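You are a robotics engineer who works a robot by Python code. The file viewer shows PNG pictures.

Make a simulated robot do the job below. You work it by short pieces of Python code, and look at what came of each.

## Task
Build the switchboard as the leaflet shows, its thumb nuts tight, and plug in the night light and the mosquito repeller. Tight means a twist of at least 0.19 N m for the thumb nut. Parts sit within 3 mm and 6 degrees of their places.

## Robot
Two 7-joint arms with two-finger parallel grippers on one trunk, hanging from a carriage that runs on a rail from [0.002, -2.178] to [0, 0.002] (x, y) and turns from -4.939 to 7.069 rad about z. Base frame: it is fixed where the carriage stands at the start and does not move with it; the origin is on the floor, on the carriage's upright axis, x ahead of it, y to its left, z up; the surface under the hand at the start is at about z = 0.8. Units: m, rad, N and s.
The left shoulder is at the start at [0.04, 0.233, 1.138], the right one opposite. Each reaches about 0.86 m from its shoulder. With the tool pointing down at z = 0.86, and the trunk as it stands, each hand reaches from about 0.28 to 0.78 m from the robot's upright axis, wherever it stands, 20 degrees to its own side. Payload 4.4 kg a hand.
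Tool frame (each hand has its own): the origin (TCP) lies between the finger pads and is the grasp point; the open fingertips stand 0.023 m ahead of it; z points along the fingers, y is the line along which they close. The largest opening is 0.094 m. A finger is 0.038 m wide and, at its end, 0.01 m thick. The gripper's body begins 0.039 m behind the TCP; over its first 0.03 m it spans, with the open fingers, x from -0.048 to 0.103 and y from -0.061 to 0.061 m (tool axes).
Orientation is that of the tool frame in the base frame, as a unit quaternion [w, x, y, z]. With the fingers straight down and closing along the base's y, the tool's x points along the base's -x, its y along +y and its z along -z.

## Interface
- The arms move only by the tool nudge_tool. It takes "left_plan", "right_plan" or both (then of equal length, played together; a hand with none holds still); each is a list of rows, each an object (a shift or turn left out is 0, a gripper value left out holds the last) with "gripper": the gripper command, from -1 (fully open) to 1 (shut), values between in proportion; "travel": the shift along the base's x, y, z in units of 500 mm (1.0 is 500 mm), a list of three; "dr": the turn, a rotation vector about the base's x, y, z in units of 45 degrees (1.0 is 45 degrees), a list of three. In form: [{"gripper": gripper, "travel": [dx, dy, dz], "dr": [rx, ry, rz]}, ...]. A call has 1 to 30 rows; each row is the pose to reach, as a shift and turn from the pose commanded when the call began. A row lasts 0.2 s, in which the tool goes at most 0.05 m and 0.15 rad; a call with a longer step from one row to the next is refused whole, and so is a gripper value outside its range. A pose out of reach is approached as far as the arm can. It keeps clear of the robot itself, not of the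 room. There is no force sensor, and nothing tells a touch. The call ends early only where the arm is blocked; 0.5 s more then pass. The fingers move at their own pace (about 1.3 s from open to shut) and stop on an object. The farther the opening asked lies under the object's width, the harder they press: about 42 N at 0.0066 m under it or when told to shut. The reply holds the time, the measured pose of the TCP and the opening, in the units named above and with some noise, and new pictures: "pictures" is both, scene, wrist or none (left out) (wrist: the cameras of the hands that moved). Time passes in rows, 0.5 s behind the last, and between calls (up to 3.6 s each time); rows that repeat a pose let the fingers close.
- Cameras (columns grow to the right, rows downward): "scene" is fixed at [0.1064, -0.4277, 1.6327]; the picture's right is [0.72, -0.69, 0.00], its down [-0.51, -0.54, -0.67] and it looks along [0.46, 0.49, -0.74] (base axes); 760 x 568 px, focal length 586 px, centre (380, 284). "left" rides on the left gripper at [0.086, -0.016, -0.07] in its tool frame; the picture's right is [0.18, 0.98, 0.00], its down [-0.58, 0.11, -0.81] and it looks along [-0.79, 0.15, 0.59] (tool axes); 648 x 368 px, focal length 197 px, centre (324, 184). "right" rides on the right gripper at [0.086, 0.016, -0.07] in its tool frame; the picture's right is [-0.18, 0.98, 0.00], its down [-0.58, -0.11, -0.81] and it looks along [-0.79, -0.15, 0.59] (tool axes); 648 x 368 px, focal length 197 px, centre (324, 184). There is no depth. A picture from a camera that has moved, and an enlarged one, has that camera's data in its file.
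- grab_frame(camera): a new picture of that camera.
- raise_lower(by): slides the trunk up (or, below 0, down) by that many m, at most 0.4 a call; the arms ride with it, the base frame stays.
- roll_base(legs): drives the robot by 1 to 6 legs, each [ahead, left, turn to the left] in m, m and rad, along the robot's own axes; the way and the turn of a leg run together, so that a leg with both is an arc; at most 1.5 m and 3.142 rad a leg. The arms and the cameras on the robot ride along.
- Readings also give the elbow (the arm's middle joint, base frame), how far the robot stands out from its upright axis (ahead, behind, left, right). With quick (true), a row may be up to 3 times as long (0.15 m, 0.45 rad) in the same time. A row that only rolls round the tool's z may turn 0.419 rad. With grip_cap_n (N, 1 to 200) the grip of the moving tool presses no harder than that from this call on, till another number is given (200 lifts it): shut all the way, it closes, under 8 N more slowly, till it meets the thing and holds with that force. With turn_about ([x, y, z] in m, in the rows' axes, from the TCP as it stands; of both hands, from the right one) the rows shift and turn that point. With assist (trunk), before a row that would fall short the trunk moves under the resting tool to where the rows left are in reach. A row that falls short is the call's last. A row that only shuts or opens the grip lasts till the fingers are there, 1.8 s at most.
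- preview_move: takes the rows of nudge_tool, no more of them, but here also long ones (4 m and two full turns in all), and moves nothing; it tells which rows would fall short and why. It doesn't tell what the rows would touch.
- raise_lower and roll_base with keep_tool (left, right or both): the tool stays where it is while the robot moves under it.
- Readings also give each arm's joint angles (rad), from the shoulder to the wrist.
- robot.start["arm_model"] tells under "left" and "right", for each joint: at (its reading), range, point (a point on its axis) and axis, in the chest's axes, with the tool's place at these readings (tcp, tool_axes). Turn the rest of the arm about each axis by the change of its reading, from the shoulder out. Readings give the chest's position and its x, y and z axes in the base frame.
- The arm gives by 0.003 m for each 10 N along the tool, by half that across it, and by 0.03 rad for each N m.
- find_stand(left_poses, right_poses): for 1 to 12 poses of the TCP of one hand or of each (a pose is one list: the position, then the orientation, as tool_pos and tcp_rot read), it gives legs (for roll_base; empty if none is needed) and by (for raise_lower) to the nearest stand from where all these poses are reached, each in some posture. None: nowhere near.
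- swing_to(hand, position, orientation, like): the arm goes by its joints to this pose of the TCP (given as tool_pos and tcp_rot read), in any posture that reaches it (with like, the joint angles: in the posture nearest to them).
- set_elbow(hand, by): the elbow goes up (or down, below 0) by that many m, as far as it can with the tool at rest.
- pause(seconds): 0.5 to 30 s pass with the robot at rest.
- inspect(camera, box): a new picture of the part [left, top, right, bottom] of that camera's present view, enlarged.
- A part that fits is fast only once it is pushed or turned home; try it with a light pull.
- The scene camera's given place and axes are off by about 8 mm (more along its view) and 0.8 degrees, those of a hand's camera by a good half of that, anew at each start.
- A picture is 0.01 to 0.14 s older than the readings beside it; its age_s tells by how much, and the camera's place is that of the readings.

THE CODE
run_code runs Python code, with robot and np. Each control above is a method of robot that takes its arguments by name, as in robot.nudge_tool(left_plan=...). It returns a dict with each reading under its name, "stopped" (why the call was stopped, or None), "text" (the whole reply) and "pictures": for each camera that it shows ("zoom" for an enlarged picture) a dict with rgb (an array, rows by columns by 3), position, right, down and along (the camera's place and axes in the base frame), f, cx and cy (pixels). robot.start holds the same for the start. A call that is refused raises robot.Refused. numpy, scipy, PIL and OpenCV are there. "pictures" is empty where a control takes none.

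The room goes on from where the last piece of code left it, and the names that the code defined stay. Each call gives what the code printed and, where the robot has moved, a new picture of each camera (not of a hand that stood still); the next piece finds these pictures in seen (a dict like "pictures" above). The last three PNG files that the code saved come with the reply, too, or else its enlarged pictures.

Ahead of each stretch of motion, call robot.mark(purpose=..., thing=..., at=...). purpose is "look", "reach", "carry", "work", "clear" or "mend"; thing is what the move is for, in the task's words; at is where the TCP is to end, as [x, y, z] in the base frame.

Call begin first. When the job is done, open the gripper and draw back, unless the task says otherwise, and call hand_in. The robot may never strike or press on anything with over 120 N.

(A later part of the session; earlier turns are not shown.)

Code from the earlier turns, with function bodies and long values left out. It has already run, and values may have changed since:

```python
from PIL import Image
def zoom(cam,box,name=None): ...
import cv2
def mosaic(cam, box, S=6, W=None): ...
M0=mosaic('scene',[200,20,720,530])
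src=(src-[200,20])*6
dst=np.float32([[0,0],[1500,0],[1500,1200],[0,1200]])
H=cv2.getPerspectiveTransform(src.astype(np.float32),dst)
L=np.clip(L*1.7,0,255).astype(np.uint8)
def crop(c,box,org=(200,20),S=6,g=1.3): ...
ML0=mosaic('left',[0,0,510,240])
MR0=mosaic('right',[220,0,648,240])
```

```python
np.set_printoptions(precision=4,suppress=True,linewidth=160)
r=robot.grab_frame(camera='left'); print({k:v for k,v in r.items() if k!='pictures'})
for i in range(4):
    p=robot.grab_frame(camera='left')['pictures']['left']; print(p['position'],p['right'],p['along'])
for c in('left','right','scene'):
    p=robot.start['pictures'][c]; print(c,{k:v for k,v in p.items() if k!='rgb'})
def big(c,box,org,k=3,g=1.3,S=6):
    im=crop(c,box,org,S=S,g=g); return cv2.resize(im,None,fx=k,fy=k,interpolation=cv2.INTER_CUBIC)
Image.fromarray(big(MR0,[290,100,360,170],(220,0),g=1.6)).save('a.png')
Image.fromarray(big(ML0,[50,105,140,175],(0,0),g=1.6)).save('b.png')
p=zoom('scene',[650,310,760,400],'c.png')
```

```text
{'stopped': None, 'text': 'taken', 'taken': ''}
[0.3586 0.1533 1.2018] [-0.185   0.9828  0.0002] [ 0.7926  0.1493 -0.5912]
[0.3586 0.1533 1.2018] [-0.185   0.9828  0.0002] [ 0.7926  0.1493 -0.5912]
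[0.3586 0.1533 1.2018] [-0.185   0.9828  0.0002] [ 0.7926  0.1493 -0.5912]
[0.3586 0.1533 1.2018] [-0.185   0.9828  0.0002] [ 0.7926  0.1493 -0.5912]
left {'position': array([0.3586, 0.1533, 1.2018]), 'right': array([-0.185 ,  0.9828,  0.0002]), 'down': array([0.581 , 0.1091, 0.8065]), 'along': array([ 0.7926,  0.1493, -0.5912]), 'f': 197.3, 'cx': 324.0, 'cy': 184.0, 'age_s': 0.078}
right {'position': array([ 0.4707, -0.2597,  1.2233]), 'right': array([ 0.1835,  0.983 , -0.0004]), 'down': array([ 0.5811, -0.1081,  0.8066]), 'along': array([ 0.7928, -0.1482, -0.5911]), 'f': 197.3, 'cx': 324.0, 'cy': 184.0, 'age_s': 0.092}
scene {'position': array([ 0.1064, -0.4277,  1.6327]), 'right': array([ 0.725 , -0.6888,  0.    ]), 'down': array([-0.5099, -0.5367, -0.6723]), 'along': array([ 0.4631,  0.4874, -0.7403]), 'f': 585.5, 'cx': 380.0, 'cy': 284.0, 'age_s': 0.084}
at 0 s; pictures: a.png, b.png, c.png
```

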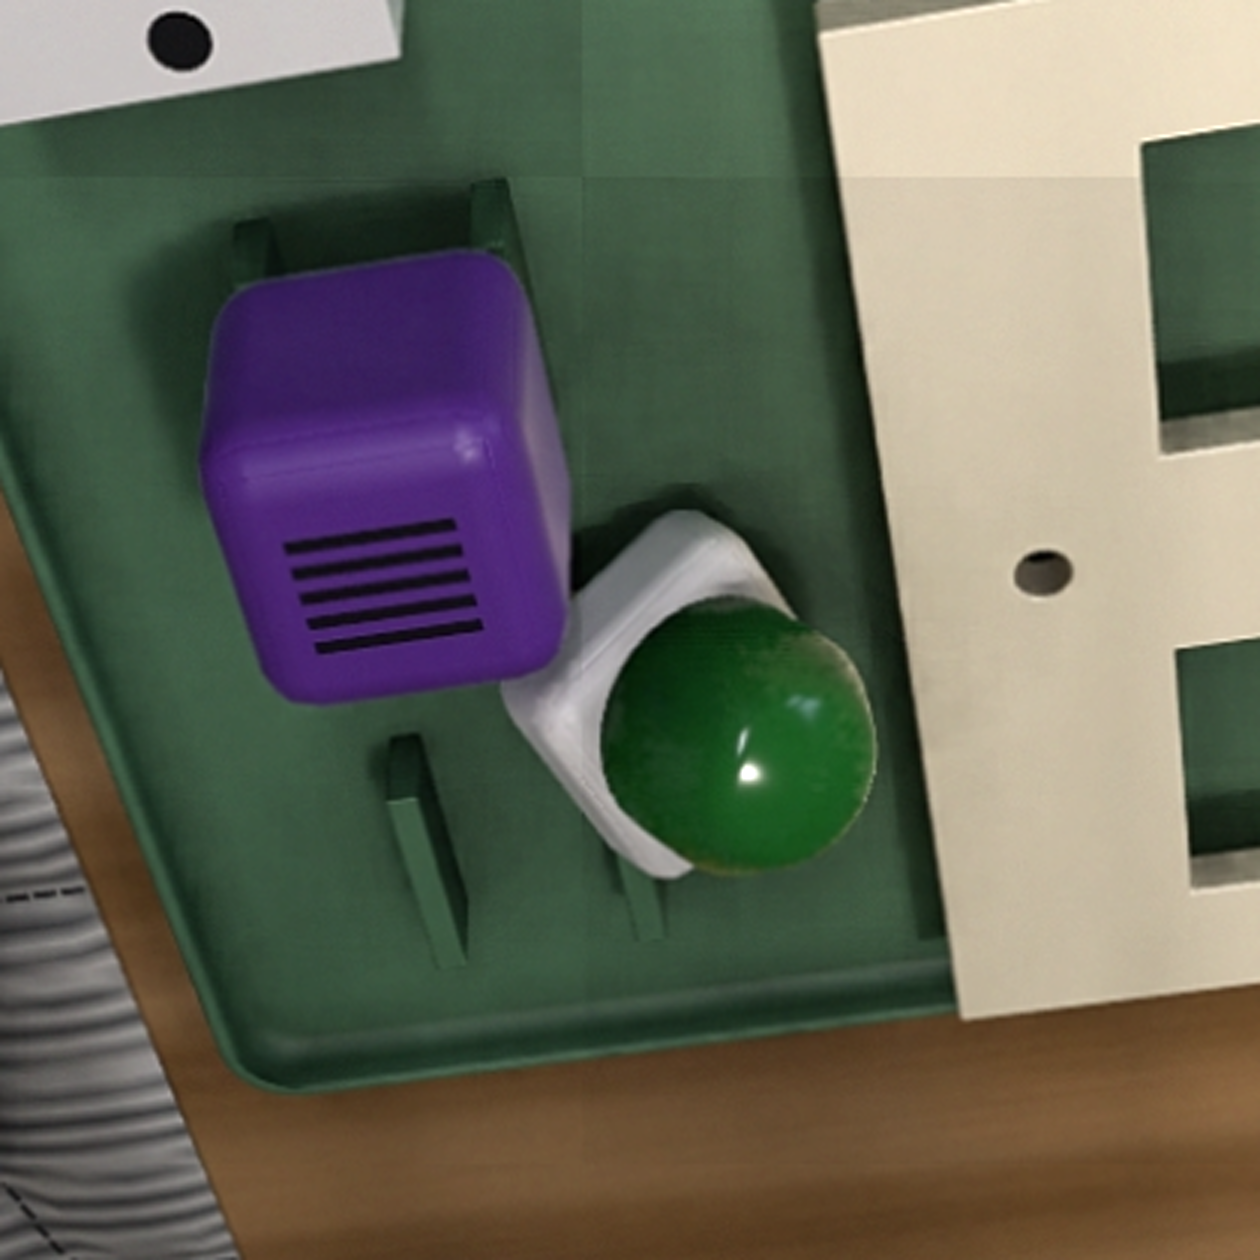

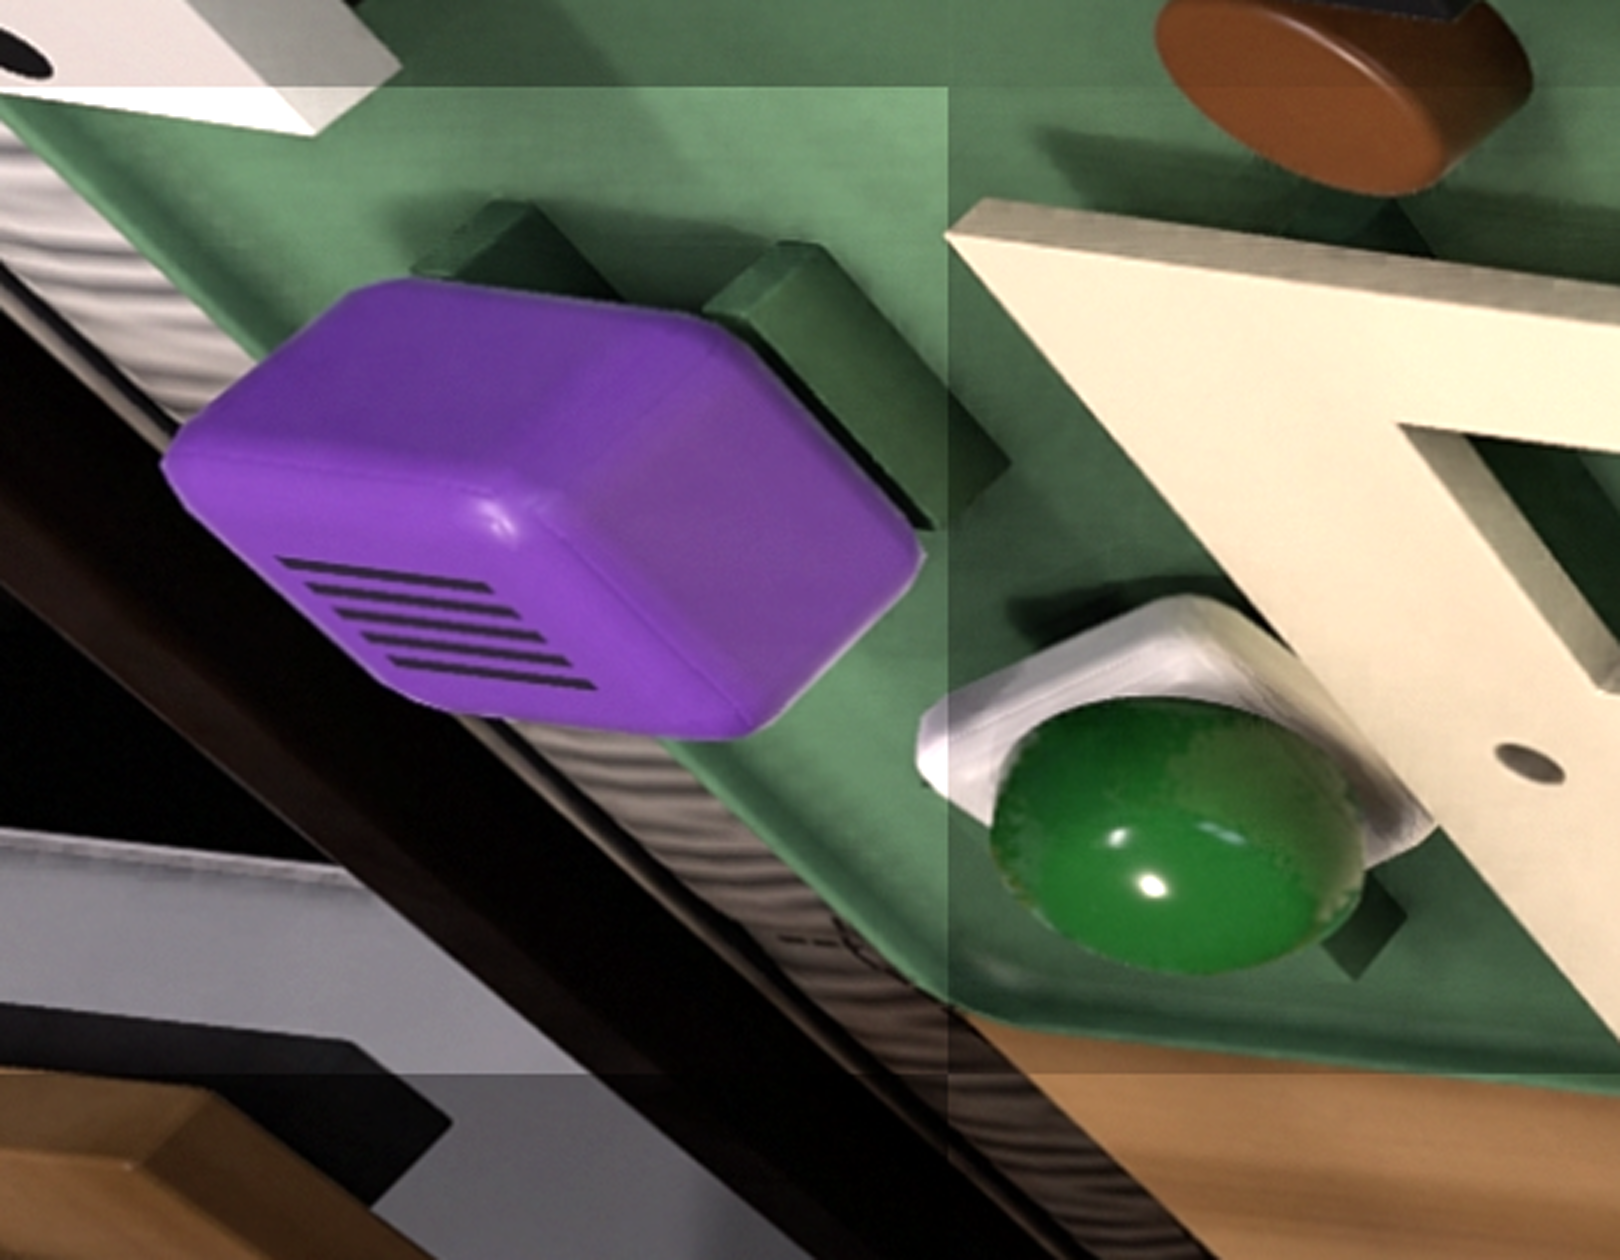

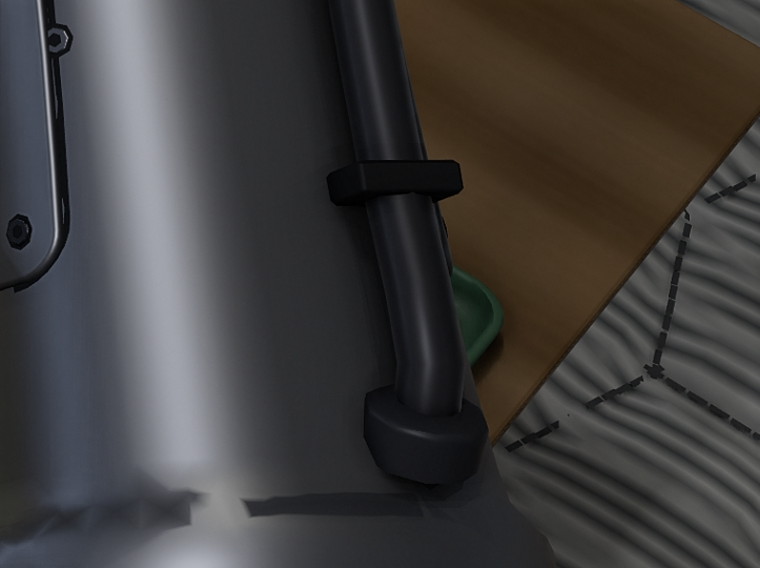

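```python
from scipy.spatial.transform import Rotation as Rot
from scipy.optimize import least_squares
def camR(c): 
    R=np.array([c['right'],c['down'],c['along']]).T
    U,_,Vt=np.linalg.svd(R); return U@Vt
def SA(u,v): return ('S',u+(225-200)*6,v+(140-20)*6)
def SB(u,v): return ('S',u+(400-200)*6,v+(230-20)*6)
def SC(u,v): return ('S',u+(460-200)*6,v+(340-20)*6)
def LA(u,v): return ('L',u,v)
def LB(u,v): return ('L',u+240*6,v+60)
def RC(u,v): return ('R',u+120,v)
obs={
'box_nr':[SA(470,712),LB(705,403)],'box_nl':[SA(64,520),LB(1312,366)],'box_fr':[SA(947,241),LB(661,998)],
'bot_nr':[SA(485,811),LB(692,333)],'bot_nl':[SA(88,617),LB(1254,297)],
'fr_nr':[SA(453,677),LB(748,436)],'fr_nl':[SA(113,515),LB(1251,406)],'fr_fr':[SA(901,244),LB(691,985)],
'sl_a':[SA(476,604),LB(785,528)],'sl_b':[SA(393,565),LB(896,522)],'sl_c':[SA(288,516),LB(1044,515)],'sl_d':[SA(206,478),LB(1160,508)],
'sl_e':[SA(820,276),LB(727,942)],'sl_f':[SA(744,244),LB(808,939)],
'stud_n':[SA(289,537),LB(1000,484)],'stud_f':[SA(717,154),LB(855,993)],
'nut1':[SA(789,1096),LB(125,183)],
'nut2':[SB(625,769),LA(870,541),RC(955,266)],
'reg_a':[SB(99,743),LA(1043,248)],'reg_b':[SB(268,704),LA(1022,404)],'reg_c':[SB(321,833),LA(825,293)],'reg_d':[SB(147,877),LA(831,118)],'shaft':[SB(211,766),LA(913,287)],
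'cov_nr':[SB(1186,856),LA(616,708),RC(573,610)],'cov_nl':[SB(411,307),RC(1413,471)],'cov_fr':[LA(866,1007),RC(620,939)],
'cov_hr':[SB(1298,637),LA(810,884),RC(648,791)],'cov_hl':[SB(636,201),RC(1263,702)],
'w1':[SB(1118,728),LA(766,771),RC(681,648)],'w2':[SB(1211,635),LA(833,860),RC(687,751)],'w3':[SB(1279,569),LA(877,918),RC(692,816)],'w4':[LA(928,986),RC(697,895)],
'w5':[SB(550,335),RC(1269,553)],'w6':[SB(646,259),RC(1229,670)],
'g1':[SC(809,606),LA(21,347),RC(295,308)],'g2':[SC(878,660),RC(231,321)],
'ws1':[LA(224,598),RC(320,575)],'ws2':[LA(292,608),RC(375,566)],'wsE':[LA(301,646),RC(360,613)],
'b1a':[SB(413,609),RC(1245,192),LA(1072,577)],'b1b':[SB(519,526),RC(1196,370),LA(1122,694)],'b1c':[SB(581,572),RC(1115,383),LA(1046,685)],'b1d':[SB(476,656),RC(1154,210),LA(993,564)],
'b2a':[SB(698,843),RC(848,260),LA(699,509)],'b2b':[SB(804,746),RC(841,425),LA(786,636)],'b2c':[SB(873,797),RC(764,438),LA(706,624)],'b2d':[SB(771,893),RC(764,279),LA(612,494)],
}
cams0={'S':M0,'L':ML0,'R':MR0}
def proj(P,pos,R,f,cx,cy):
    q=(np.asarray(P)-pos)@R
    return np.stack([f*q[...,0]/q[...,2]+cx,f*q[...,1]/q[...,2]+cy],-1)
def ray(c,u,v):
    d=camR(c)@np.array([(u-c['cx'])/c['f'],(v-c['cy'])/c['f'],1]); return d/np.linalg.norm(d)
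def tri(lst):
    A=np.zeros((3,3));b=np.zeros(3)
    for c,u,v in lst:
        d=ray(c,u,v);Q=np.eye(3)-np.outer(d,d);A+=Q;b+=Q@c['position']
    return np.linalg.solve(A,b)
names=list(obs)
P0=np.array([tri([(cams0[k],u,v) for k,u,v in obs[n]]) for n in names])
def adj(c,d):
    c=dict(c);R=Rot.from_rotvec(d[3:]).as_matrix()@camR(c)
    c['position']=c['position']+d[:3];c['right'],c['down'],c['along']=R.T;return c
def pj(c,P): return proj(P,c['position'],camR(c),c['f'],c['cx'],c['cy'])
flat=[['box_nr','box_nl','box_fr'],['cov_nr','cov_nl','cov_fr','cov_hr','cov_hl','w1','w2','w3','w4','w5','w6'],['fr_nr','fr_nl','fr_fr','sl_a','sl_b','sl_c','sl_d','sl_e','sl_f'],['bot_nr','bot_nl']]
def res(x):
    cs={k:adj(cams0[k],x[6*i:6*i+6]) for i,k in enumerate('SLR')}
    P=x[18:].reshape(-1,3);r=[]
    for n,p in zip(names,P):
        for k,u,v in obs[n]: r+=list((pj(cs[k],p)-[u,v])/1.2)
    r+=list(x[0:3]/0.006)+list(x[3:6]/0.009)
    for i in(6,12): r+=list(x[i:i+3]/0.003)+list(x[i+3:i+6]/0.005)
    for g in flat:
        z=np.array([P[names.index(n),2] for n in g]); r+=list((z-z.mean())/0.0002)
    return np.array(r)
s=least_squares(res,np.r_[np.zeros(18),P0.ravel()],loss='soft_l1')
print(s.x[:18].reshape(3,6),np.sqrt(np.mean(s.fun**2)))
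C0={k:adj(cams0[k],s.x[6*i:6*i+6]) for i,k in enumerate('SLR')}
PT=dict(zip(names,s.x[18:].reshape(-1,3)))
for n in names: print(n,PT[n],[np.round(pj(C0[k],PT[n])-[u,v],1).tolist() for k,u,v in obs[n]])
```

```text
[[-0.0009 -0.0038 -0.0009  0.0107  0.018   0.0088]
 [ 0.0015  0.     -0.0009 -0.0021 -0.0018 -0.0045]
 [-0.0012  0.0008  0.0011  0.002   0.0024  0.0025]] 0.5532056396996122
box_nr [0.513  0.2393 0.8515] [[-1.4, 0.6], [-0.4, 1.0]]
box_nl [0.4721 0.4033 0.8515] [[0.1, -0.5], [-0.1, -0.3]]
box_fr [0.7805 0.3059 0.8515] [[0.3, 0.4], [0.6, 0.2]]
bot_nr [0.5132 0.2399 0.8058] [[-0.3, 0.0], [-0.2, 0.2]]
bot_nl [0.4723 0.4046 0.8058] [[1.8, 0.0], [0.8, -0.3]]
fr_nr [0.5194 0.2549 0.8515] [[0.9, 0.1], [0.6, -0.3]]
fr_nl [0.485  0.394  0.8515] [[-0.3, -0.3], [-0.2, -0.1]]
fr_fr [0.7679 0.3165 0.8515] [[0.1, -0.4], [-0.0, -0.6]]
sl_a [0.5448 0.2761 0.8515] [[0.0, 0.5], [0.2, 0.3]]
sl_b [0.5367 0.3094 0.8515] [[-0.1, 0.6], [0.1, 0.5]]
sl_c [0.5261 0.3532 0.8515] [[-1.1, -0.3], [-0.8, 0.1]]
sl_d [0.5176 0.3874 0.8515] [[-0.5, 0.2], [-0.3, 0.3]]
sl_e [0.7354 0.3231 0.8515] [[0.6, -0.2], [0.4, -0.9]]
sl_f [0.7279 0.3562 0.8515] [[-1.3, -0.8], [-4.0, 0.1]]
stud_n [0.5102 0.3246 0.8713] [[0.6, -0.5], [0.2, -0.5]]
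stud_f [0.7401 0.3826 0.8695] [[-0.0, 0.8], [0.3, 1.2]]
nut1 [0.4978 0.0733 0.8238] [[-0.1, 0.1], [-0.0, 0.1]]
nut2 [ 0.6221 -0.1541  0.8276] [[-0.1, 0.6], [-0.1, 0.4], [0.3, 0.2]]
reg_a [ 0.5163 -0.0552  0.8431] [[0.0, -0.0], [0.0, -0.0]]
reg_b [ 0.5593 -0.0778  0.8422] [[-0.3, 0.4], [-0.1, 0.5]]
reg_c [ 0.538  -0.1166  0.843 ] [[-0.3, 0.3], [-0.1, 0.4]]
reg_d [ 0.4959 -0.0939  0.8426] [[2.2, -1.9], [0.4, -3.3]]
shaft [ 0.5273 -0.0859  0.853 ] [[0.0, -0.0], [0.0, -0.0]]
cov_nr [ 0.706  -0.2764  0.8309] [[0.7, -0.2], [-0.2, -0.7], [1.3, -0.1]]
cov_nl [ 0.7073 -0.0016  0.8309] [[0.1, -0.1], [0.0, -0.1]]
cov_fr [ 0.8757 -0.2774  0.8309] [[-0.2, 0.1], [0.2, 0.0]]
cov_hr [ 0.791  -0.2572  0.8309] [[0.3, 0.1], [0.3, 0.1], [0.1, -0.6]]
cov_hl [ 0.7918 -0.021   0.8309] [[0.4, 0.2], [0.5, 0.0]]
w1 [ 0.7282 -0.2399  0.8309] [[-0.6, -0.1], [-0.2, 0.2], [-0.5, 0.4]]
w2 [ 0.7741 -0.24    0.8309] [[0.4, 0.2], [0.1, 0.1], [0.5, -0.4]]
w3 [ 0.8081 -0.2401  0.8309] [[-0.3, 0.1], [-0.1, -0.1], [-0.1, 0.7]]
w4 [ 0.8536 -0.2404  0.8309] [[0.2, 0.2], [-0.3, -0.3]]
w5 [ 0.7286 -0.0385  0.8309] [[-0.3, 0.3], [-0.0, 0.4]]
w6 [ 0.7745 -0.0386  0.8309] [[-0.5, -0.4], [-0.8, -0.1]]
g1 [ 0.5928 -0.3415  0.843 ] [[-0.5, 0.7], [-0.1, 0.8], [0.1, 0.2]]
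g2 [ 0.5925 -0.3606  0.8434] [[-0.4, 0.1], [-0.2, 0.4]]
ws1 [ 0.6708 -0.3588  0.8426] [[-0.0, -0.3], [0.1, 0.3]]
ws2 [ 0.6706 -0.3396  0.8432] [[0.0, 0.2], [-0.1, -0.2]]
wsE [ 0.6862 -0.3492  0.8433] [[-0.0, -0.1], [0.0, 0.1]]
b1a [ 0.6126 -0.0842  0.8428] [[1.3, 0.0], [0.6, -0.2], [0.1, -0.3]]
b1b [ 0.6568 -0.0849  0.8424] [[-0.6, -0.3], [-0.5, 0.2], [-0.1, -0.1]]
b1c [ 0.6557 -0.1082  0.8438] [[-0.7, -0.8], [-0.6, 0.8], [-0.1, -2.0]]
b1d [ 0.6124 -0.1071  0.843 ] [[0.5, 0.4], [0.6, 0.0], [0.0, -0.0]]
b2a [ 0.6093 -0.1874  0.8424] [[2.8, -2.7], [-0.0, -0.7], [0.3, -1.6]]
b2b [ 0.6535 -0.1875  0.8421] [[-0.6, 0.0], [-0.7, -0.1], [0.0, 0.6]]
b2c [ 0.653  -0.2106  0.8426] [[-0.4, 0.4], [-0.0, 0.2], [-0.1, 0.5]]
b2d [ 0.6094 -0.2104  0.8427] [[0.4, -0.3], [-0.3, -1.4], [0.2, 0.5]]
at 0 s; pictures: none, as the robot has not moved
```

```python
def ortho(c,z,xr,yr,ppm=3000,g=1.3,grid=0.05):
    # image up=+x, image left=+y
    xs=np.arange(xr[1],xr[0],-1/ppm);ys=np.arange(yr[1],yr[0],-1/ppm)
    X,Y=np.meshgrid(xs,ys,indexing='ij')
    uv=pj(c,np.stack([X,Y,np.full_like(X,z)],-1)).astype(np.float32)-0.5
    im=cv2.remap(c['rgb'],uv[...,0],uv[...,1],cv2.INTER_LINEAR)
    im=np.clip(im*g,0,255).astype(np.uint8)
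    if grid:
        for x in np.arange(np.ceil(xr[0]/grid)*grid,xr[1],grid):
            r=int(round((xr[1]-x)*ppm));im[r:r+1,::4]=(0,255,255);cv2.putText(im,'%.2f'%x,(2,r-3),0,0.5,(0,255,255),1)
        for y in np.arange(np.ceil(yr[0]/grid)*grid,yr[1],grid):
            q=int(round((yr[1]-y)*ppm));im[::4,q:q+1]=(0,255,255);cv2.putText(im,'%.2f'%y,(q+2,14),0,0.5,(0,255,255),1)
    return im
def onz(c,u,v,z):
    d=ray(c,u,v);return c['position']+d*(z-c['position'][2])/d[2]
Image.fromarray(ortho(C0['S'],0.843,(0.44,0.92),(-0.42,0.02))).save('a.png')
Image.fromarray(ortho(C0['R'],0.843,(0.50,0.92),(-0.42,0.02))).save('b.png')
for n,l in {'or1':[SA(1086,514),LB(413,859)],'or2':[SA(1219,522),LB(330,897)],'or3':[SA(1216,571),LB(299,862)],'or4':[SA(1080,562),LB(383,825)],
 'wA1':[SA(778,603),LB(551,679)],'wA2':[SA(847,590),LB(514,720)],'wA3':[SA(884,676),LB(416,659)],
 'leafR':[SA(1502,652),LB(151,897)],'tabcorner':[LB(1574,310)]}.items():
    if len(l)>1: print(n,tri([(C0[k],u,v) for k,u,v in l]))
    else: print(n,onz(C0[l[0][0]],*l[0][1:],0.8058))
print('leaf L bottom',onz(C0['S'],*SA(682,104)[1:],0.8058))
```

```text
or1 [0.7247 0.1798 0.838 ]
or2 [0.7537 0.1462 0.8385]
or3 [0.737  0.1316 0.8364]
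or4 [0.7075 0.1651 0.8375]
wA1 [0.6218 0.2179 0.8402]
wA2 [0.6435 0.2084 0.8384]
wA3 [0.6229 0.1687 0.8405]
leafR [0.8022 0.0603 0.8068]
tabcorner [0.458  0.503  0.8058]
leaf L bottom [0.8048 0.4853 0.8058]
at 0 s; pictures: a.png, b.png
```

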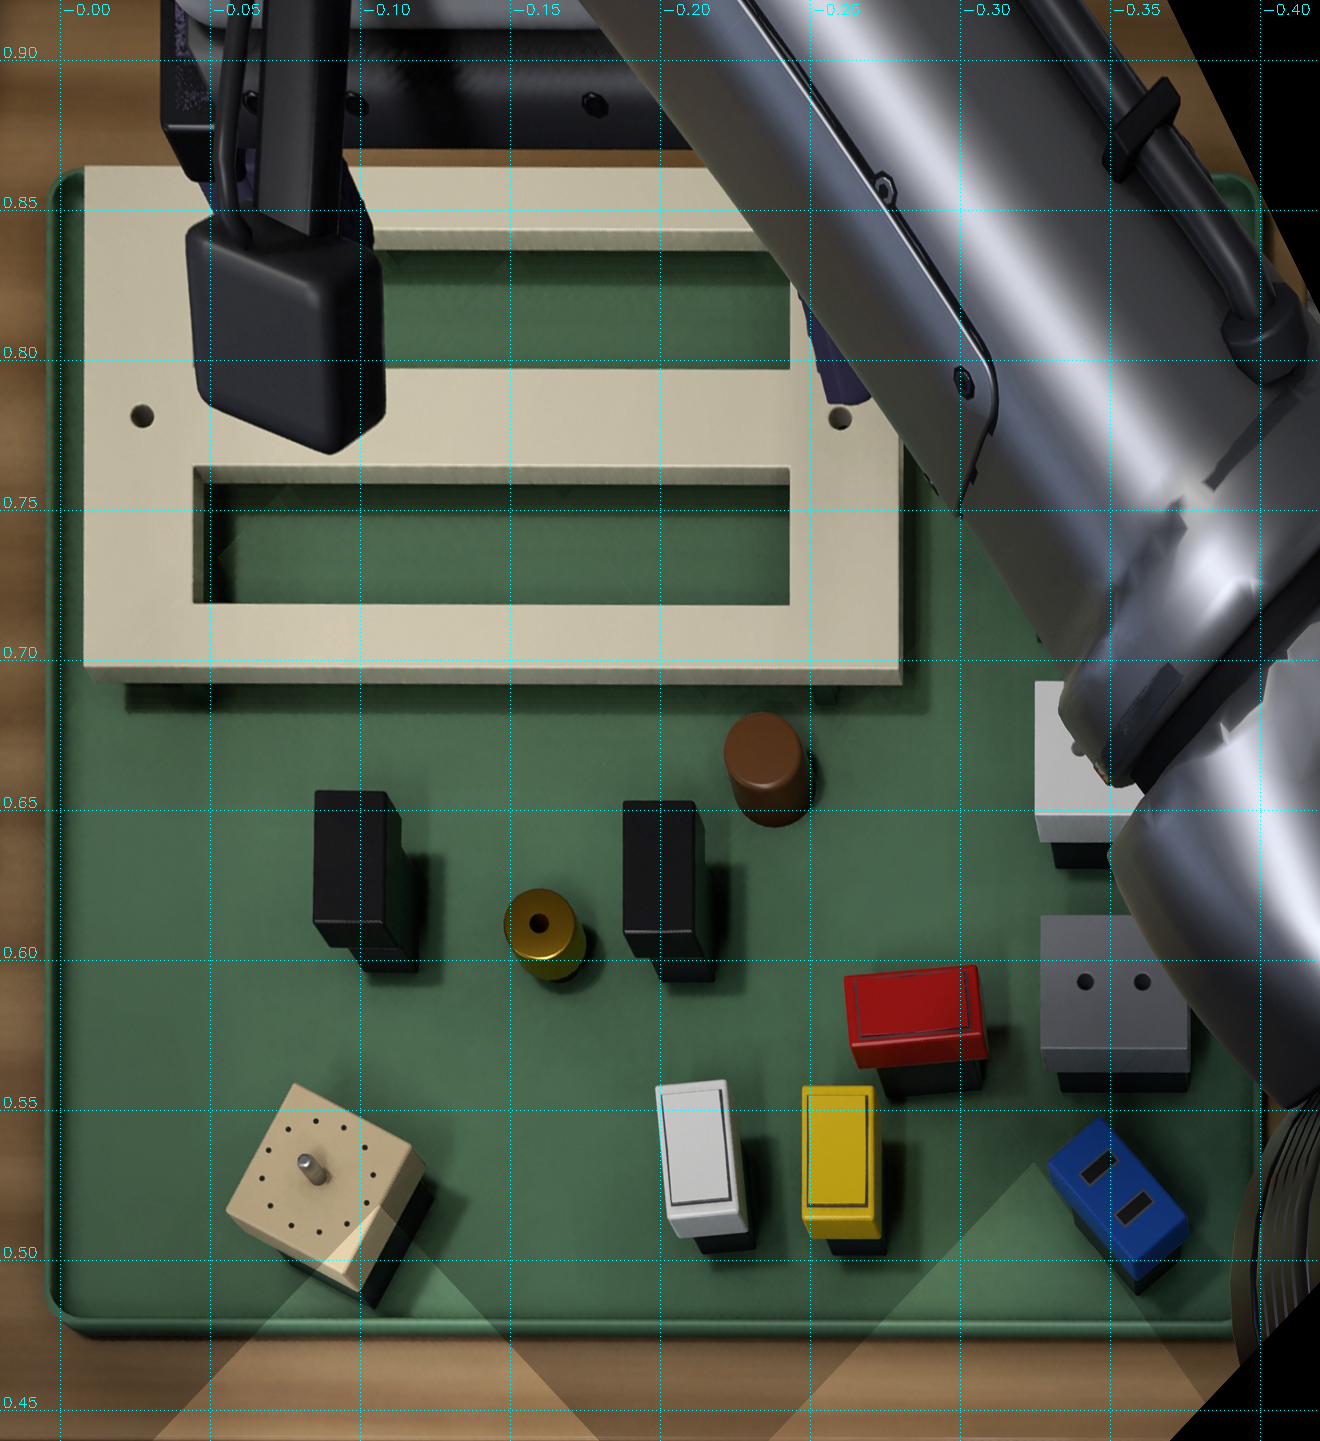

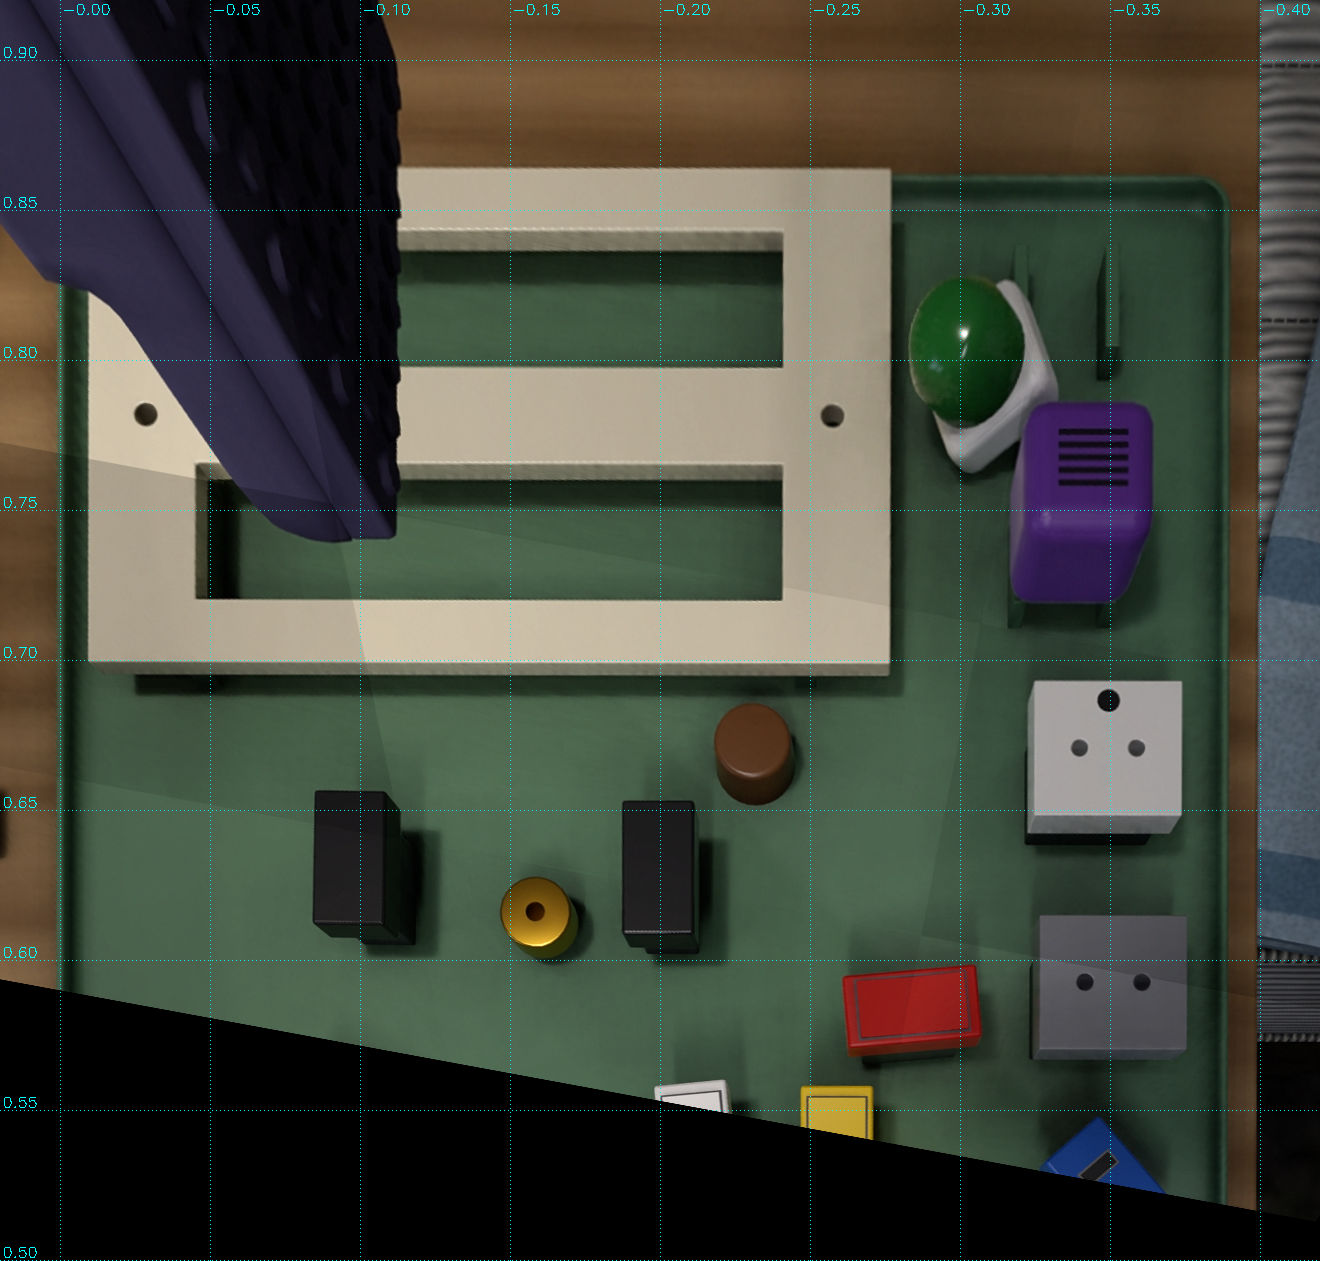

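```python
AM=robot.start['arm_model']
def fk(q,side='left',full=False):
    m=AM[side];R=np.eye(3);t=np.zeros(3);pts=[];axs=[]
    for i in range(7):
        a=np.array(m['axis'][i],float);a/=np.linalg.norm(a);p=np.array(m['point'][i])
        pts.append(R@p+t);axs.append(R@a)
        Ri=Rot.from_rotvec(a*(q[i]-m['at'][i])).as_matrix()
        t=R@(p-Ri@p)+t;R=R@Ri
    P=R@np.array(m['tcp'])+t;Rt=R@np.array(m['tool_axes']).T
    return (P,Rt,np.array(pts),np.array(axs)) if full else (P,Rt)
def Rz(a): return Rot.from_euler('z',a,degrees=True).as_matrix()
def toolR(psi): return Rz(psi-180)@np.diag([-1.,1,-1])
def quat(R): 
    x,y,z,w=Rot.from_matrix(R).as_quat();return [w,x,y,z]
def ik(P,R,stand,q0=None,side='left',wm=0.02):
    y,h,z=stand;Rb=Rz(h);Pl=Rb.T@(np.array(P)-[0,y,z]);Rl=Rb.T@R
    rg=np.array(AM[side]['range']);mid=rg.mean(1);half=(rg[:,1]-rg[:,0])/2
    if q0 is None:q0=np.array([1.5,0.8,-1.2,1.2,1.6,-1.5,0.5])
    def f(q):
        p,r=fk(q,side);return np.r_[(p-Pl)*10,Rot.from_matrix(r@Rl.T).as_rotvec()*2,wm*((q-mid)/half)**3]
    s=least_squares(f,np.clip(q0,rg[:,0]+1e-3,rg[:,1]-1e-3),bounds=(rg[:,0],rg[:,1]))
    p,r,pts,_=fk(s.x,side,True)
    return s.x,np.linalg.norm(p-Pl),np.min(half-abs(s.x-mid)),Rb@pts[3]+[0,y,z]
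tests={'far_top':([0.715,0.335,0.88],194),'far_bot':([0.695,0.413,0.88],194),'near_top':([0.545,0.293,0.88],194),'near_bot':([0.525,0.37,0.88],194),'near_bot_hi':([0.525,0.37,0.96],194),'stud_f':([0.74,0.383,0.89],194),'stud_n':([0.51,0.325,0.89],194),
'orange':([0.73,0.155,0.86],220),'reg':([0.527,-0.086,0.86],152),'yellow':([0.536,-0.25,0.86],90),'yellow2':([0.536,-0.267,0.86],270),'blue':([0.52,-0.352,0.86],132),'wsock':([0.671,-0.349,0.86],270),'gray':([0.593,-0.351,0.86],90),'cover':([0.791,-0.139,0.85],270),'purple':([0.75,-0.34,0.87],270),'light':([0.81,-0.31,0.86],230),'nut1':([0.498,0.073,0.84],180)}
for st in [(0,-40,1.138),(0,-60,1.138),(-0.08,-60,1.138),(-0.05,-70,1.138)]:
    print('stand',st)
    for n,(P,psi) in tests.items():
        q,e,mg,el=ik(P,toolR(psi),st);print('  %-12s'%n,np.round(q,2),'err %.3f marg %.2f'%(e,mg),np.round(el,2))
print(robot.find_stand(left_poses=[list(map(float,P))+[float(a) for a in quat(toolR(psi))] for n,(P,psi) in tests.items() if n in('far_top','far_bot','near_bot','stud_f','blue','wsock','cover','purple','light','nut1')])['text'])
```

```text
stand (0, -40, 1.138)
  far_top      [ 0.44  1.69 -0.87  1.42  1.76 -1.16  0.68] err 0.000 marg 0.84 [0.43 0.43 1.17]
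  far_bot      [ 0.72  1.78 -1.26  1.37  1.86 -1.1   0.49] err 0.000 marg 0.79 [0.4  0.46 1.18]
  near_top     [ 0.63  1.99 -1.27  2.11  1.58 -0.89  1.12] err 0.000 marg 0.40 [0.36 0.47 1.25]
  near_bot     [ 0.7   2.12 -1.47  2.06  1.68 -0.79  0.86] err 0.000 marg 0.45 [0.32 0.48 1.27]
  near_bot_hi  [ 1.    2.22 -1.41  2.09  1.72 -1.15  0.81] err 0.000 marg 0.34 [0.26 0.5  1.25]
  stud_f       [ 0.45  1.66 -0.85  1.22  1.79 -1.23  0.5 ] err 0.000 marg 0.78 [0.43 0.43 1.16]
  stud_n       [ 0.71  2.11 -1.4   2.18  1.59 -0.84  1.05] err 0.000 marg 0.33 [0.32 0.48 1.27]
  orange       [ 1.06  1.35 -1.27  1.48  1.48 -1.36  1.51] err 0.000 marg 0.65 [0.49 0.36 1.09]
  reg          [ 1.33  0.99 -1.61  1.99  1.35 -1.41  1.23] err 0.000 marg 0.53 [0.54 0.24 1.08]
  yellow       [ 1.41  0.55 -1.66  1.53  1.44 -1.4   0.12] err 0.000 marg 0.61 [0.54 0.07 1.08]
  yellow2      [ 0.89  0.32 -0.77  1.47  0.82 -1.93  3.  ] err 0.000 marg 0.00 [0.47 0.04 0.93]
  blue         [ 1.41  0.26 -1.63  1.16  1.46 -1.42  0.78] err 0.000 marg 0.59 [ 0.5  -0.03  1.08]
  wsock        [ 1.37 -0.02 -1.14  0.18  1.11 -1.43  2.46] err 0.005 marg 0.15 [ 0.44 -0.11  1.08]
  gray         [ 1.38  0.22 -1.55  0.87  1.44 -1.44 -0.22] err 0.000 marg 0.57 [ 0.49 -0.04  1.07]
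  cover        [ 1.31  0.51 -1.32  0.59  1.35 -1.45  2.33] err 0.000 marg 0.56 [0.54 0.06 1.06]
  purple       [ 1.38  0.06 -1.04  0.18  1.01 -1.34  2.37] err 0.036 marg 0.14 [ 0.46 -0.09  1.08]
  light        [ 1.37  0.14 -1.1   0.18  1.08 -1.25  1.6 ] err 0.055 marg 0.14 [ 0.48 -0.07  1.08]
  nut1         [ 0.82  1.41 -1.23  2.27  1.22 -1.34  1.58] err 0.000 marg 0.24 [0.47 0.39 1.09]
stand (0, -60, 1.138)
  far_top      [ 1.11  2.12 -1.78  1.47  1.91 -1.01  0.52] err 0.000 marg 0.45 [0.44 0.38 1.21]
  far_bot      [ 1.26  2.21 -1.89  1.36  1.91 -1.07  0.33] err 0.000 marg 0.36 [0.4  0.41 1.19]
  near_top     [ 0.49  2.33 -1.77  2.13  1.94 -0.37  0.76] err 0.000 marg 0.24 [0.42 0.33 1.34]
  near_bot     [ 0.65  2.4  -1.98  2.02  2.13 -0.41  0.37] err 0.000 marg 0.17 [0.38 0.36 1.33]
  near_bot_hi  [ 0.53  2.57 -1.85  2.06  2.38 -0.53  0.16] err 0.000 marg 0.00 [0.34 0.33 1.39]
  stud_f       [ 1.29  2.1  -1.82  1.25  1.89 -1.15  0.36] err 0.000 marg 0.47 [0.44 0.39 1.18]
  stud_n       [ 0.5   2.4  -1.89  2.17  2.04 -0.3   0.56] err 0.000 marg 0.17 [0.4  0.33 1.36]
  orange       [ 0.71  1.89 -1.38  1.64  1.82 -0.93  1.43] err 0.000 marg 0.67 [0.51 0.31 1.21]
  reg          [ 0.73  1.5  -1.08  2.23  1.31 -1.33  1.31] err 0.000 marg 0.28 [0.57 0.23 1.11]
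  yellow       [ 1.3   1.07 -1.55  1.86  1.38 -1.4   0.28] err 0.000 marg 0.61 [0.59 0.07 1.08]
  yellow2      [ 1.97  0.79 -2.57  1.67  2.06 -0.88  3.  ] err 0.017 marg 0.00 [ 0.57 -0.02  1.22]
  blue         [ 1.38  0.8  -1.61  1.58  1.43 -1.4   1.  ] err 0.000 marg 0.61 [ 0.58 -0.04  1.08]
  wsock        [ 1.26  0.77 -1.34  1.08  1.37 -1.48  2.92] err 0.000 marg 0.09 [ 0.57 -0.04  1.06]
  gray         [ 1.36  0.81 -1.56  1.37  1.46 -1.4   0.05] err 0.000 marg 0.60 [ 0.58 -0.03  1.08]
  cover        [ 1.14  1.18 -1.3   1.15  1.48 -1.39  2.57] err 0.000 marg 0.43 [0.59 0.11 1.07]
  purple       [ 1.33  0.66 -1.32  0.65  1.38 -1.47  2.59] err 0.000 marg 0.41 [ 0.55 -0.08  1.07]
  light        [ 1.35  0.53 -1.1   0.18  1.18 -1.41  1.55] err 0.008 marg 0.15 [ 0.53 -0.12  1.08]
  nut1         [ 0.44  1.95 -1.29  2.43  1.13 -0.79  1.77] err 0.000 marg 0.09 [0.51 0.3  1.24]
stand (-0.08, -60, 1.138)
  far_top      [ 1.33  2.16 -1.89  1.27  1.88 -1.13  0.31] err 0.000 marg 0.40 [0.42 0.32 1.17]
  far_bot      [ 1.52  2.23 -1.91  1.08  1.79 -1.25  0.1 ] err 0.000 marg 0.34 [0.39 0.34 1.14]
  near_top     [ 0.69  2.38 -1.96  1.96  2.12 -0.47  0.38] err 0.000 marg 0.18 [0.38 0.29 1.32]
  near_bot     [ 0.83  2.45 -2.11  1.8   2.25 -0.56  0.08] err 0.000 marg 0.12 [0.34 0.32 1.31]
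  near_bot_hi  [ 0.67  2.57 -1.98  1.84  2.44 -0.66 -0.06] err 0.000 marg 0.00 [0.32 0.28 1.36]
  stud_f       [ 1.56  2.11 -1.88  0.98  1.76 -1.31  0.13] err 0.000 marg 0.45 [0.43 0.32 1.13]
  stud_n       [ 0.7   2.46 -2.05  1.97  2.22 -0.44  0.2 ] err 0.000 marg 0.11 [0.35 0.29 1.34]
  orange       [ 0.88  1.97 -1.6   1.56  1.9  -0.91  1.22] err 0.000 marg 0.59 [0.49 0.26 1.21]
  reg          [ 0.25  1.81 -0.84  2.33  1.32 -0.99  1.26] err 0.000 marg 0.18 [0.55 0.18 1.21]
  yellow       [ 1.15  1.28 -1.43  2.05  1.34 -1.4   0.26] err 0.000 marg 0.46 [0.59 0.07 1.09]
  yellow2      [ 2.04  1.06 -2.57  1.86  1.87 -0.94  3.  ] err 0.021 marg 0.00 [ 0.59 -0.    1.2 ]
  blue         [ 1.33  1.   -1.58  1.83  1.39 -1.4   1.06] err 0.000 marg 0.61 [ 0.59 -0.04  1.08]
  wsock        [ 1.19  1.   -1.3   1.38  1.38 -1.47  2.98] err 0.000 marg 0.02 [ 0.59 -0.03  1.06]
  gray         [ 1.31  1.03 -1.53  1.64  1.42 -1.4   0.1 ] err 0.000 marg 0.61 [ 0.59 -0.03  1.08]
  cover        [ 0.97  1.36 -1.18  1.28  1.51 -1.34  2.52] err 0.000 marg 0.48 [0.58 0.1  1.09]
  purple       [ 1.29  0.95 -1.4   1.05  1.46 -1.44  2.72] err 0.000 marg 0.29 [ 0.59 -0.06  1.08]
  light        [ 1.29  0.89 -1.37  0.74  1.47 -1.43  1.76] err 0.000 marg 0.58 [ 0.58 -0.08  1.07]
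  nut1         [ 0.37  2.11 -1.49  2.4   1.05 -0.51  1.68] err 0.000 marg 0.11 [0.49 0.22 1.29]
stand (-0.05, -70, 1.138)
  far_top      [ 1.31  2.34 -1.98  1.29  1.96 -1.07  0.27] err 0.000 marg 0.22 [0.42 0.31 1.19]
  far_bot      [ 1.44  2.41 -1.99  1.09  1.91 -1.18  0.06] err 0.000 marg 0.16 [0.4  0.33 1.16]
  near_top     [ 0.74  2.48 -2.17  1.96  2.27 -0.4   0.23] err 0.000 marg 0.08 [0.4  0.27 1.33]
  near_bot     [ 0.86  2.56 -2.31  1.8   2.41 -0.5  -0.07] err 0.000 marg 0.01 [0.36 0.3  1.32]
  near_bot_hi  [ 0.57  2.57 -2.25  1.83  2.86 -0.56 -0.43] err 0.003 marg 0.00 [0.38 0.24 1.38]
  stud_f       [ 1.54  2.32 -1.9   1.    1.78 -1.29  0.11] err 0.000 marg 0.25 [0.43 0.31 1.14]
  stud_n       [-0.5   1.96 -2.03  1.97  1.44  0.91  1.41] err 0.000 marg 0.54 [0.58 0.07 1.25]
  orange       [ 1.    2.14 -1.82  1.6   1.95 -0.85  1.19] err 0.000 marg 0.43 [0.49 0.25 1.23]
  reg          [ 0.45  1.95 -1.18  2.37  1.3  -0.84  1.34] err 0.000 marg 0.14 [0.56 0.15 1.25]
  yellow       [ 0.87  1.46 -1.18  2.1   1.35 -1.35  0.3 ] err 0.000 marg 0.41 [0.6  0.06 1.1 ]
  yellow2      [ 2.11  1.34 -2.57  1.9   1.76 -1.06  3.  ] err 0.025 marg 0.00 [0.61 0.02 1.17]
  blue         [ 1.23  1.19 -1.48  1.89  1.38 -1.4   1.09] err 0.000 marg 0.61 [ 0.6  -0.04  1.08]
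  wsock        [ 0.87  1.15 -0.92  1.45  1.31 -1.54  3.  ] err 0.000 marg 0.00 [ 0.6  -0.03  1.04]
  gray         [ 1.21  1.22 -1.43  1.7   1.42 -1.39  0.14] err 0.000 marg 0.62 [ 0.61 -0.03  1.09]
  cover        [ 0.3   1.58 -0.7   1.35  1.67 -1.19  2.55] err 0.000 marg 0.45 [0.6  0.09 1.13]
  purple       [ 1.21  1.16 -1.33  1.14  1.48 -1.42  2.76] err 0.000 marg 0.24 [ 0.6  -0.05  1.08]
  light        [ 1.21  1.12 -1.32  0.87  1.51 -1.41  1.83] err 0.000 marg 0.60 [ 0.6  -0.07  1.08]
  nut1         [ 0.41  2.19 -1.72  2.42  0.83 -0.39  1.91] err 0.000 marg 0.09 [0.51 0.18 1.31]
legs: [[0.0001, -0.0741, 0.0], [0.0, 0.0, -1.047]]
by: -0.1
at 0 s; pictures: scene
```

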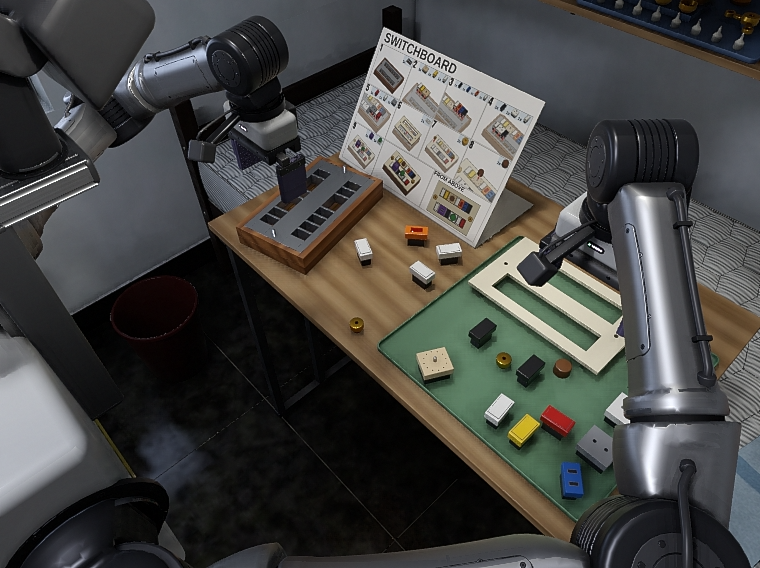

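```python
LOG=[]
def rd(r):
    w,x,y,z=r['left_tcp_rot'];return np.array(r['left_tool_pos']),Rot.from_quat([x,y,z,w]).as_matrix()
def psi_of(R): return np.degrees(np.arctan2(R[1,0],R[0,0]))%360
def show(r):
    p,R=rd(r);print('t',r['clock'],'stop',r['stopped'],'pos',p,'psi %.2f'%psi_of(R),'zaxis',R[:,2],'w',r['left_width'],'q',r['left_joint angles'],'chest',r['chest position'])
robot.mark(purpose='reach',thing='white switch',at=[0.43,-0.26,1.13])
r=robot.roll_base(legs=[[0,-0.05,0],[0,0,-0.82]])
print(r['text']);last=r
```

```text
clock: 2.9
left_tool_pos: [0.43, -0.2574, 1.1301]
left_tcp_rot: [0.0, 0.394, 0.919, 0.0]
left_width: 0.0939
left_joint angles: [1.559, 0.675, -1.087, 1.977, 1.763, -2.011, 1.342]
left_elbow: [0.565, 0.0006, 1.1488]
right_tool_pos: [0.1833, -0.6427, 1.1538]
right_tcp_rot: [0.0, 0.394, 0.919, 0.0]
right_width: 0.0939
right_joint angles: [1.662, 0.747, -1.194, 1.538, 1.628, -2.009, 0.815]
right_elbow: [-0.1113, -0.6149, 1.1769]
trunk travel left (down, up): [-0.275, 0.495]
robot x, y, heading: [-0.0016, -0.0533, -0.809]
stands out: [0.612, 0.094, 0.525, 0.549]
chest position: [0.0005, -0.0506, 1.138]
chest axes: [[0.6877, -0.726, 0.0], [0.726, 0.6877, -0.0005], [0.0004, 0.0003, 1.0]]
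at 3 s; pictures: scene, right, left
```

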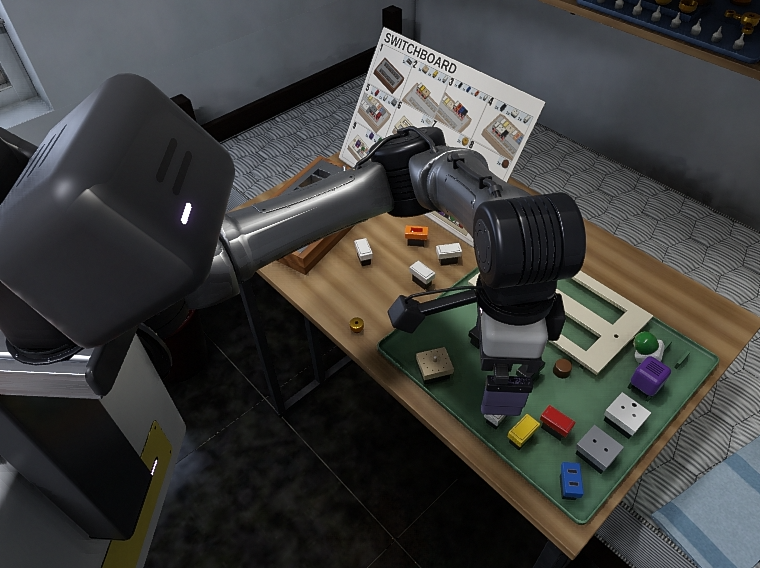

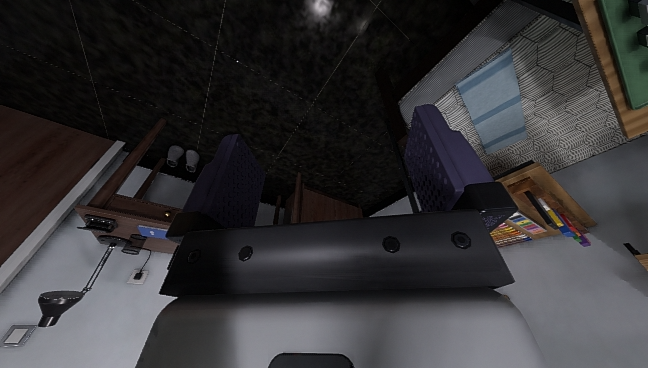

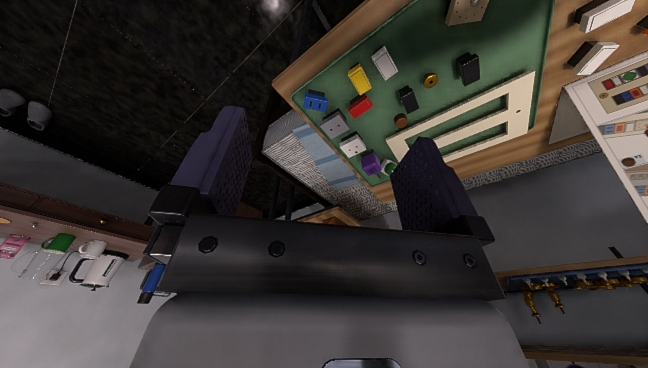

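```python
M1=mosaic('scene',[370,260,730,530])
ML1=mosaic('left',[130,0,648,250])
print({k:v for k,v in ML1.items() if k!='rgb'})
Image.fromarray(big(M1,[600,315,700,440],(370,260),k=2,g=1.5)).save('a.png')
Image.fromarray(crop(ML1,[290,0,560,190],org=(130,0),g=1.2)).save('b.png')
Image.fromarray(crop(ML1,[140,80,510,250],org=(130,0),g=2.5)).save('c.png')
```

```text
{'position': array([ 0.3587, -0.2069,  1.2018]), 'right': array([0.5869, 0.8096, 0.0015]), 'down': array([ 0.4789, -0.3485,  0.8057]), 'along': array([ 0.6528, -0.4722, -0.5924]), 'f': 1182, 'cx': 1164.0, 'cy': 1104.0, 'age_s': 0.077}
at 3 s; pictures: a.png, b.png
```

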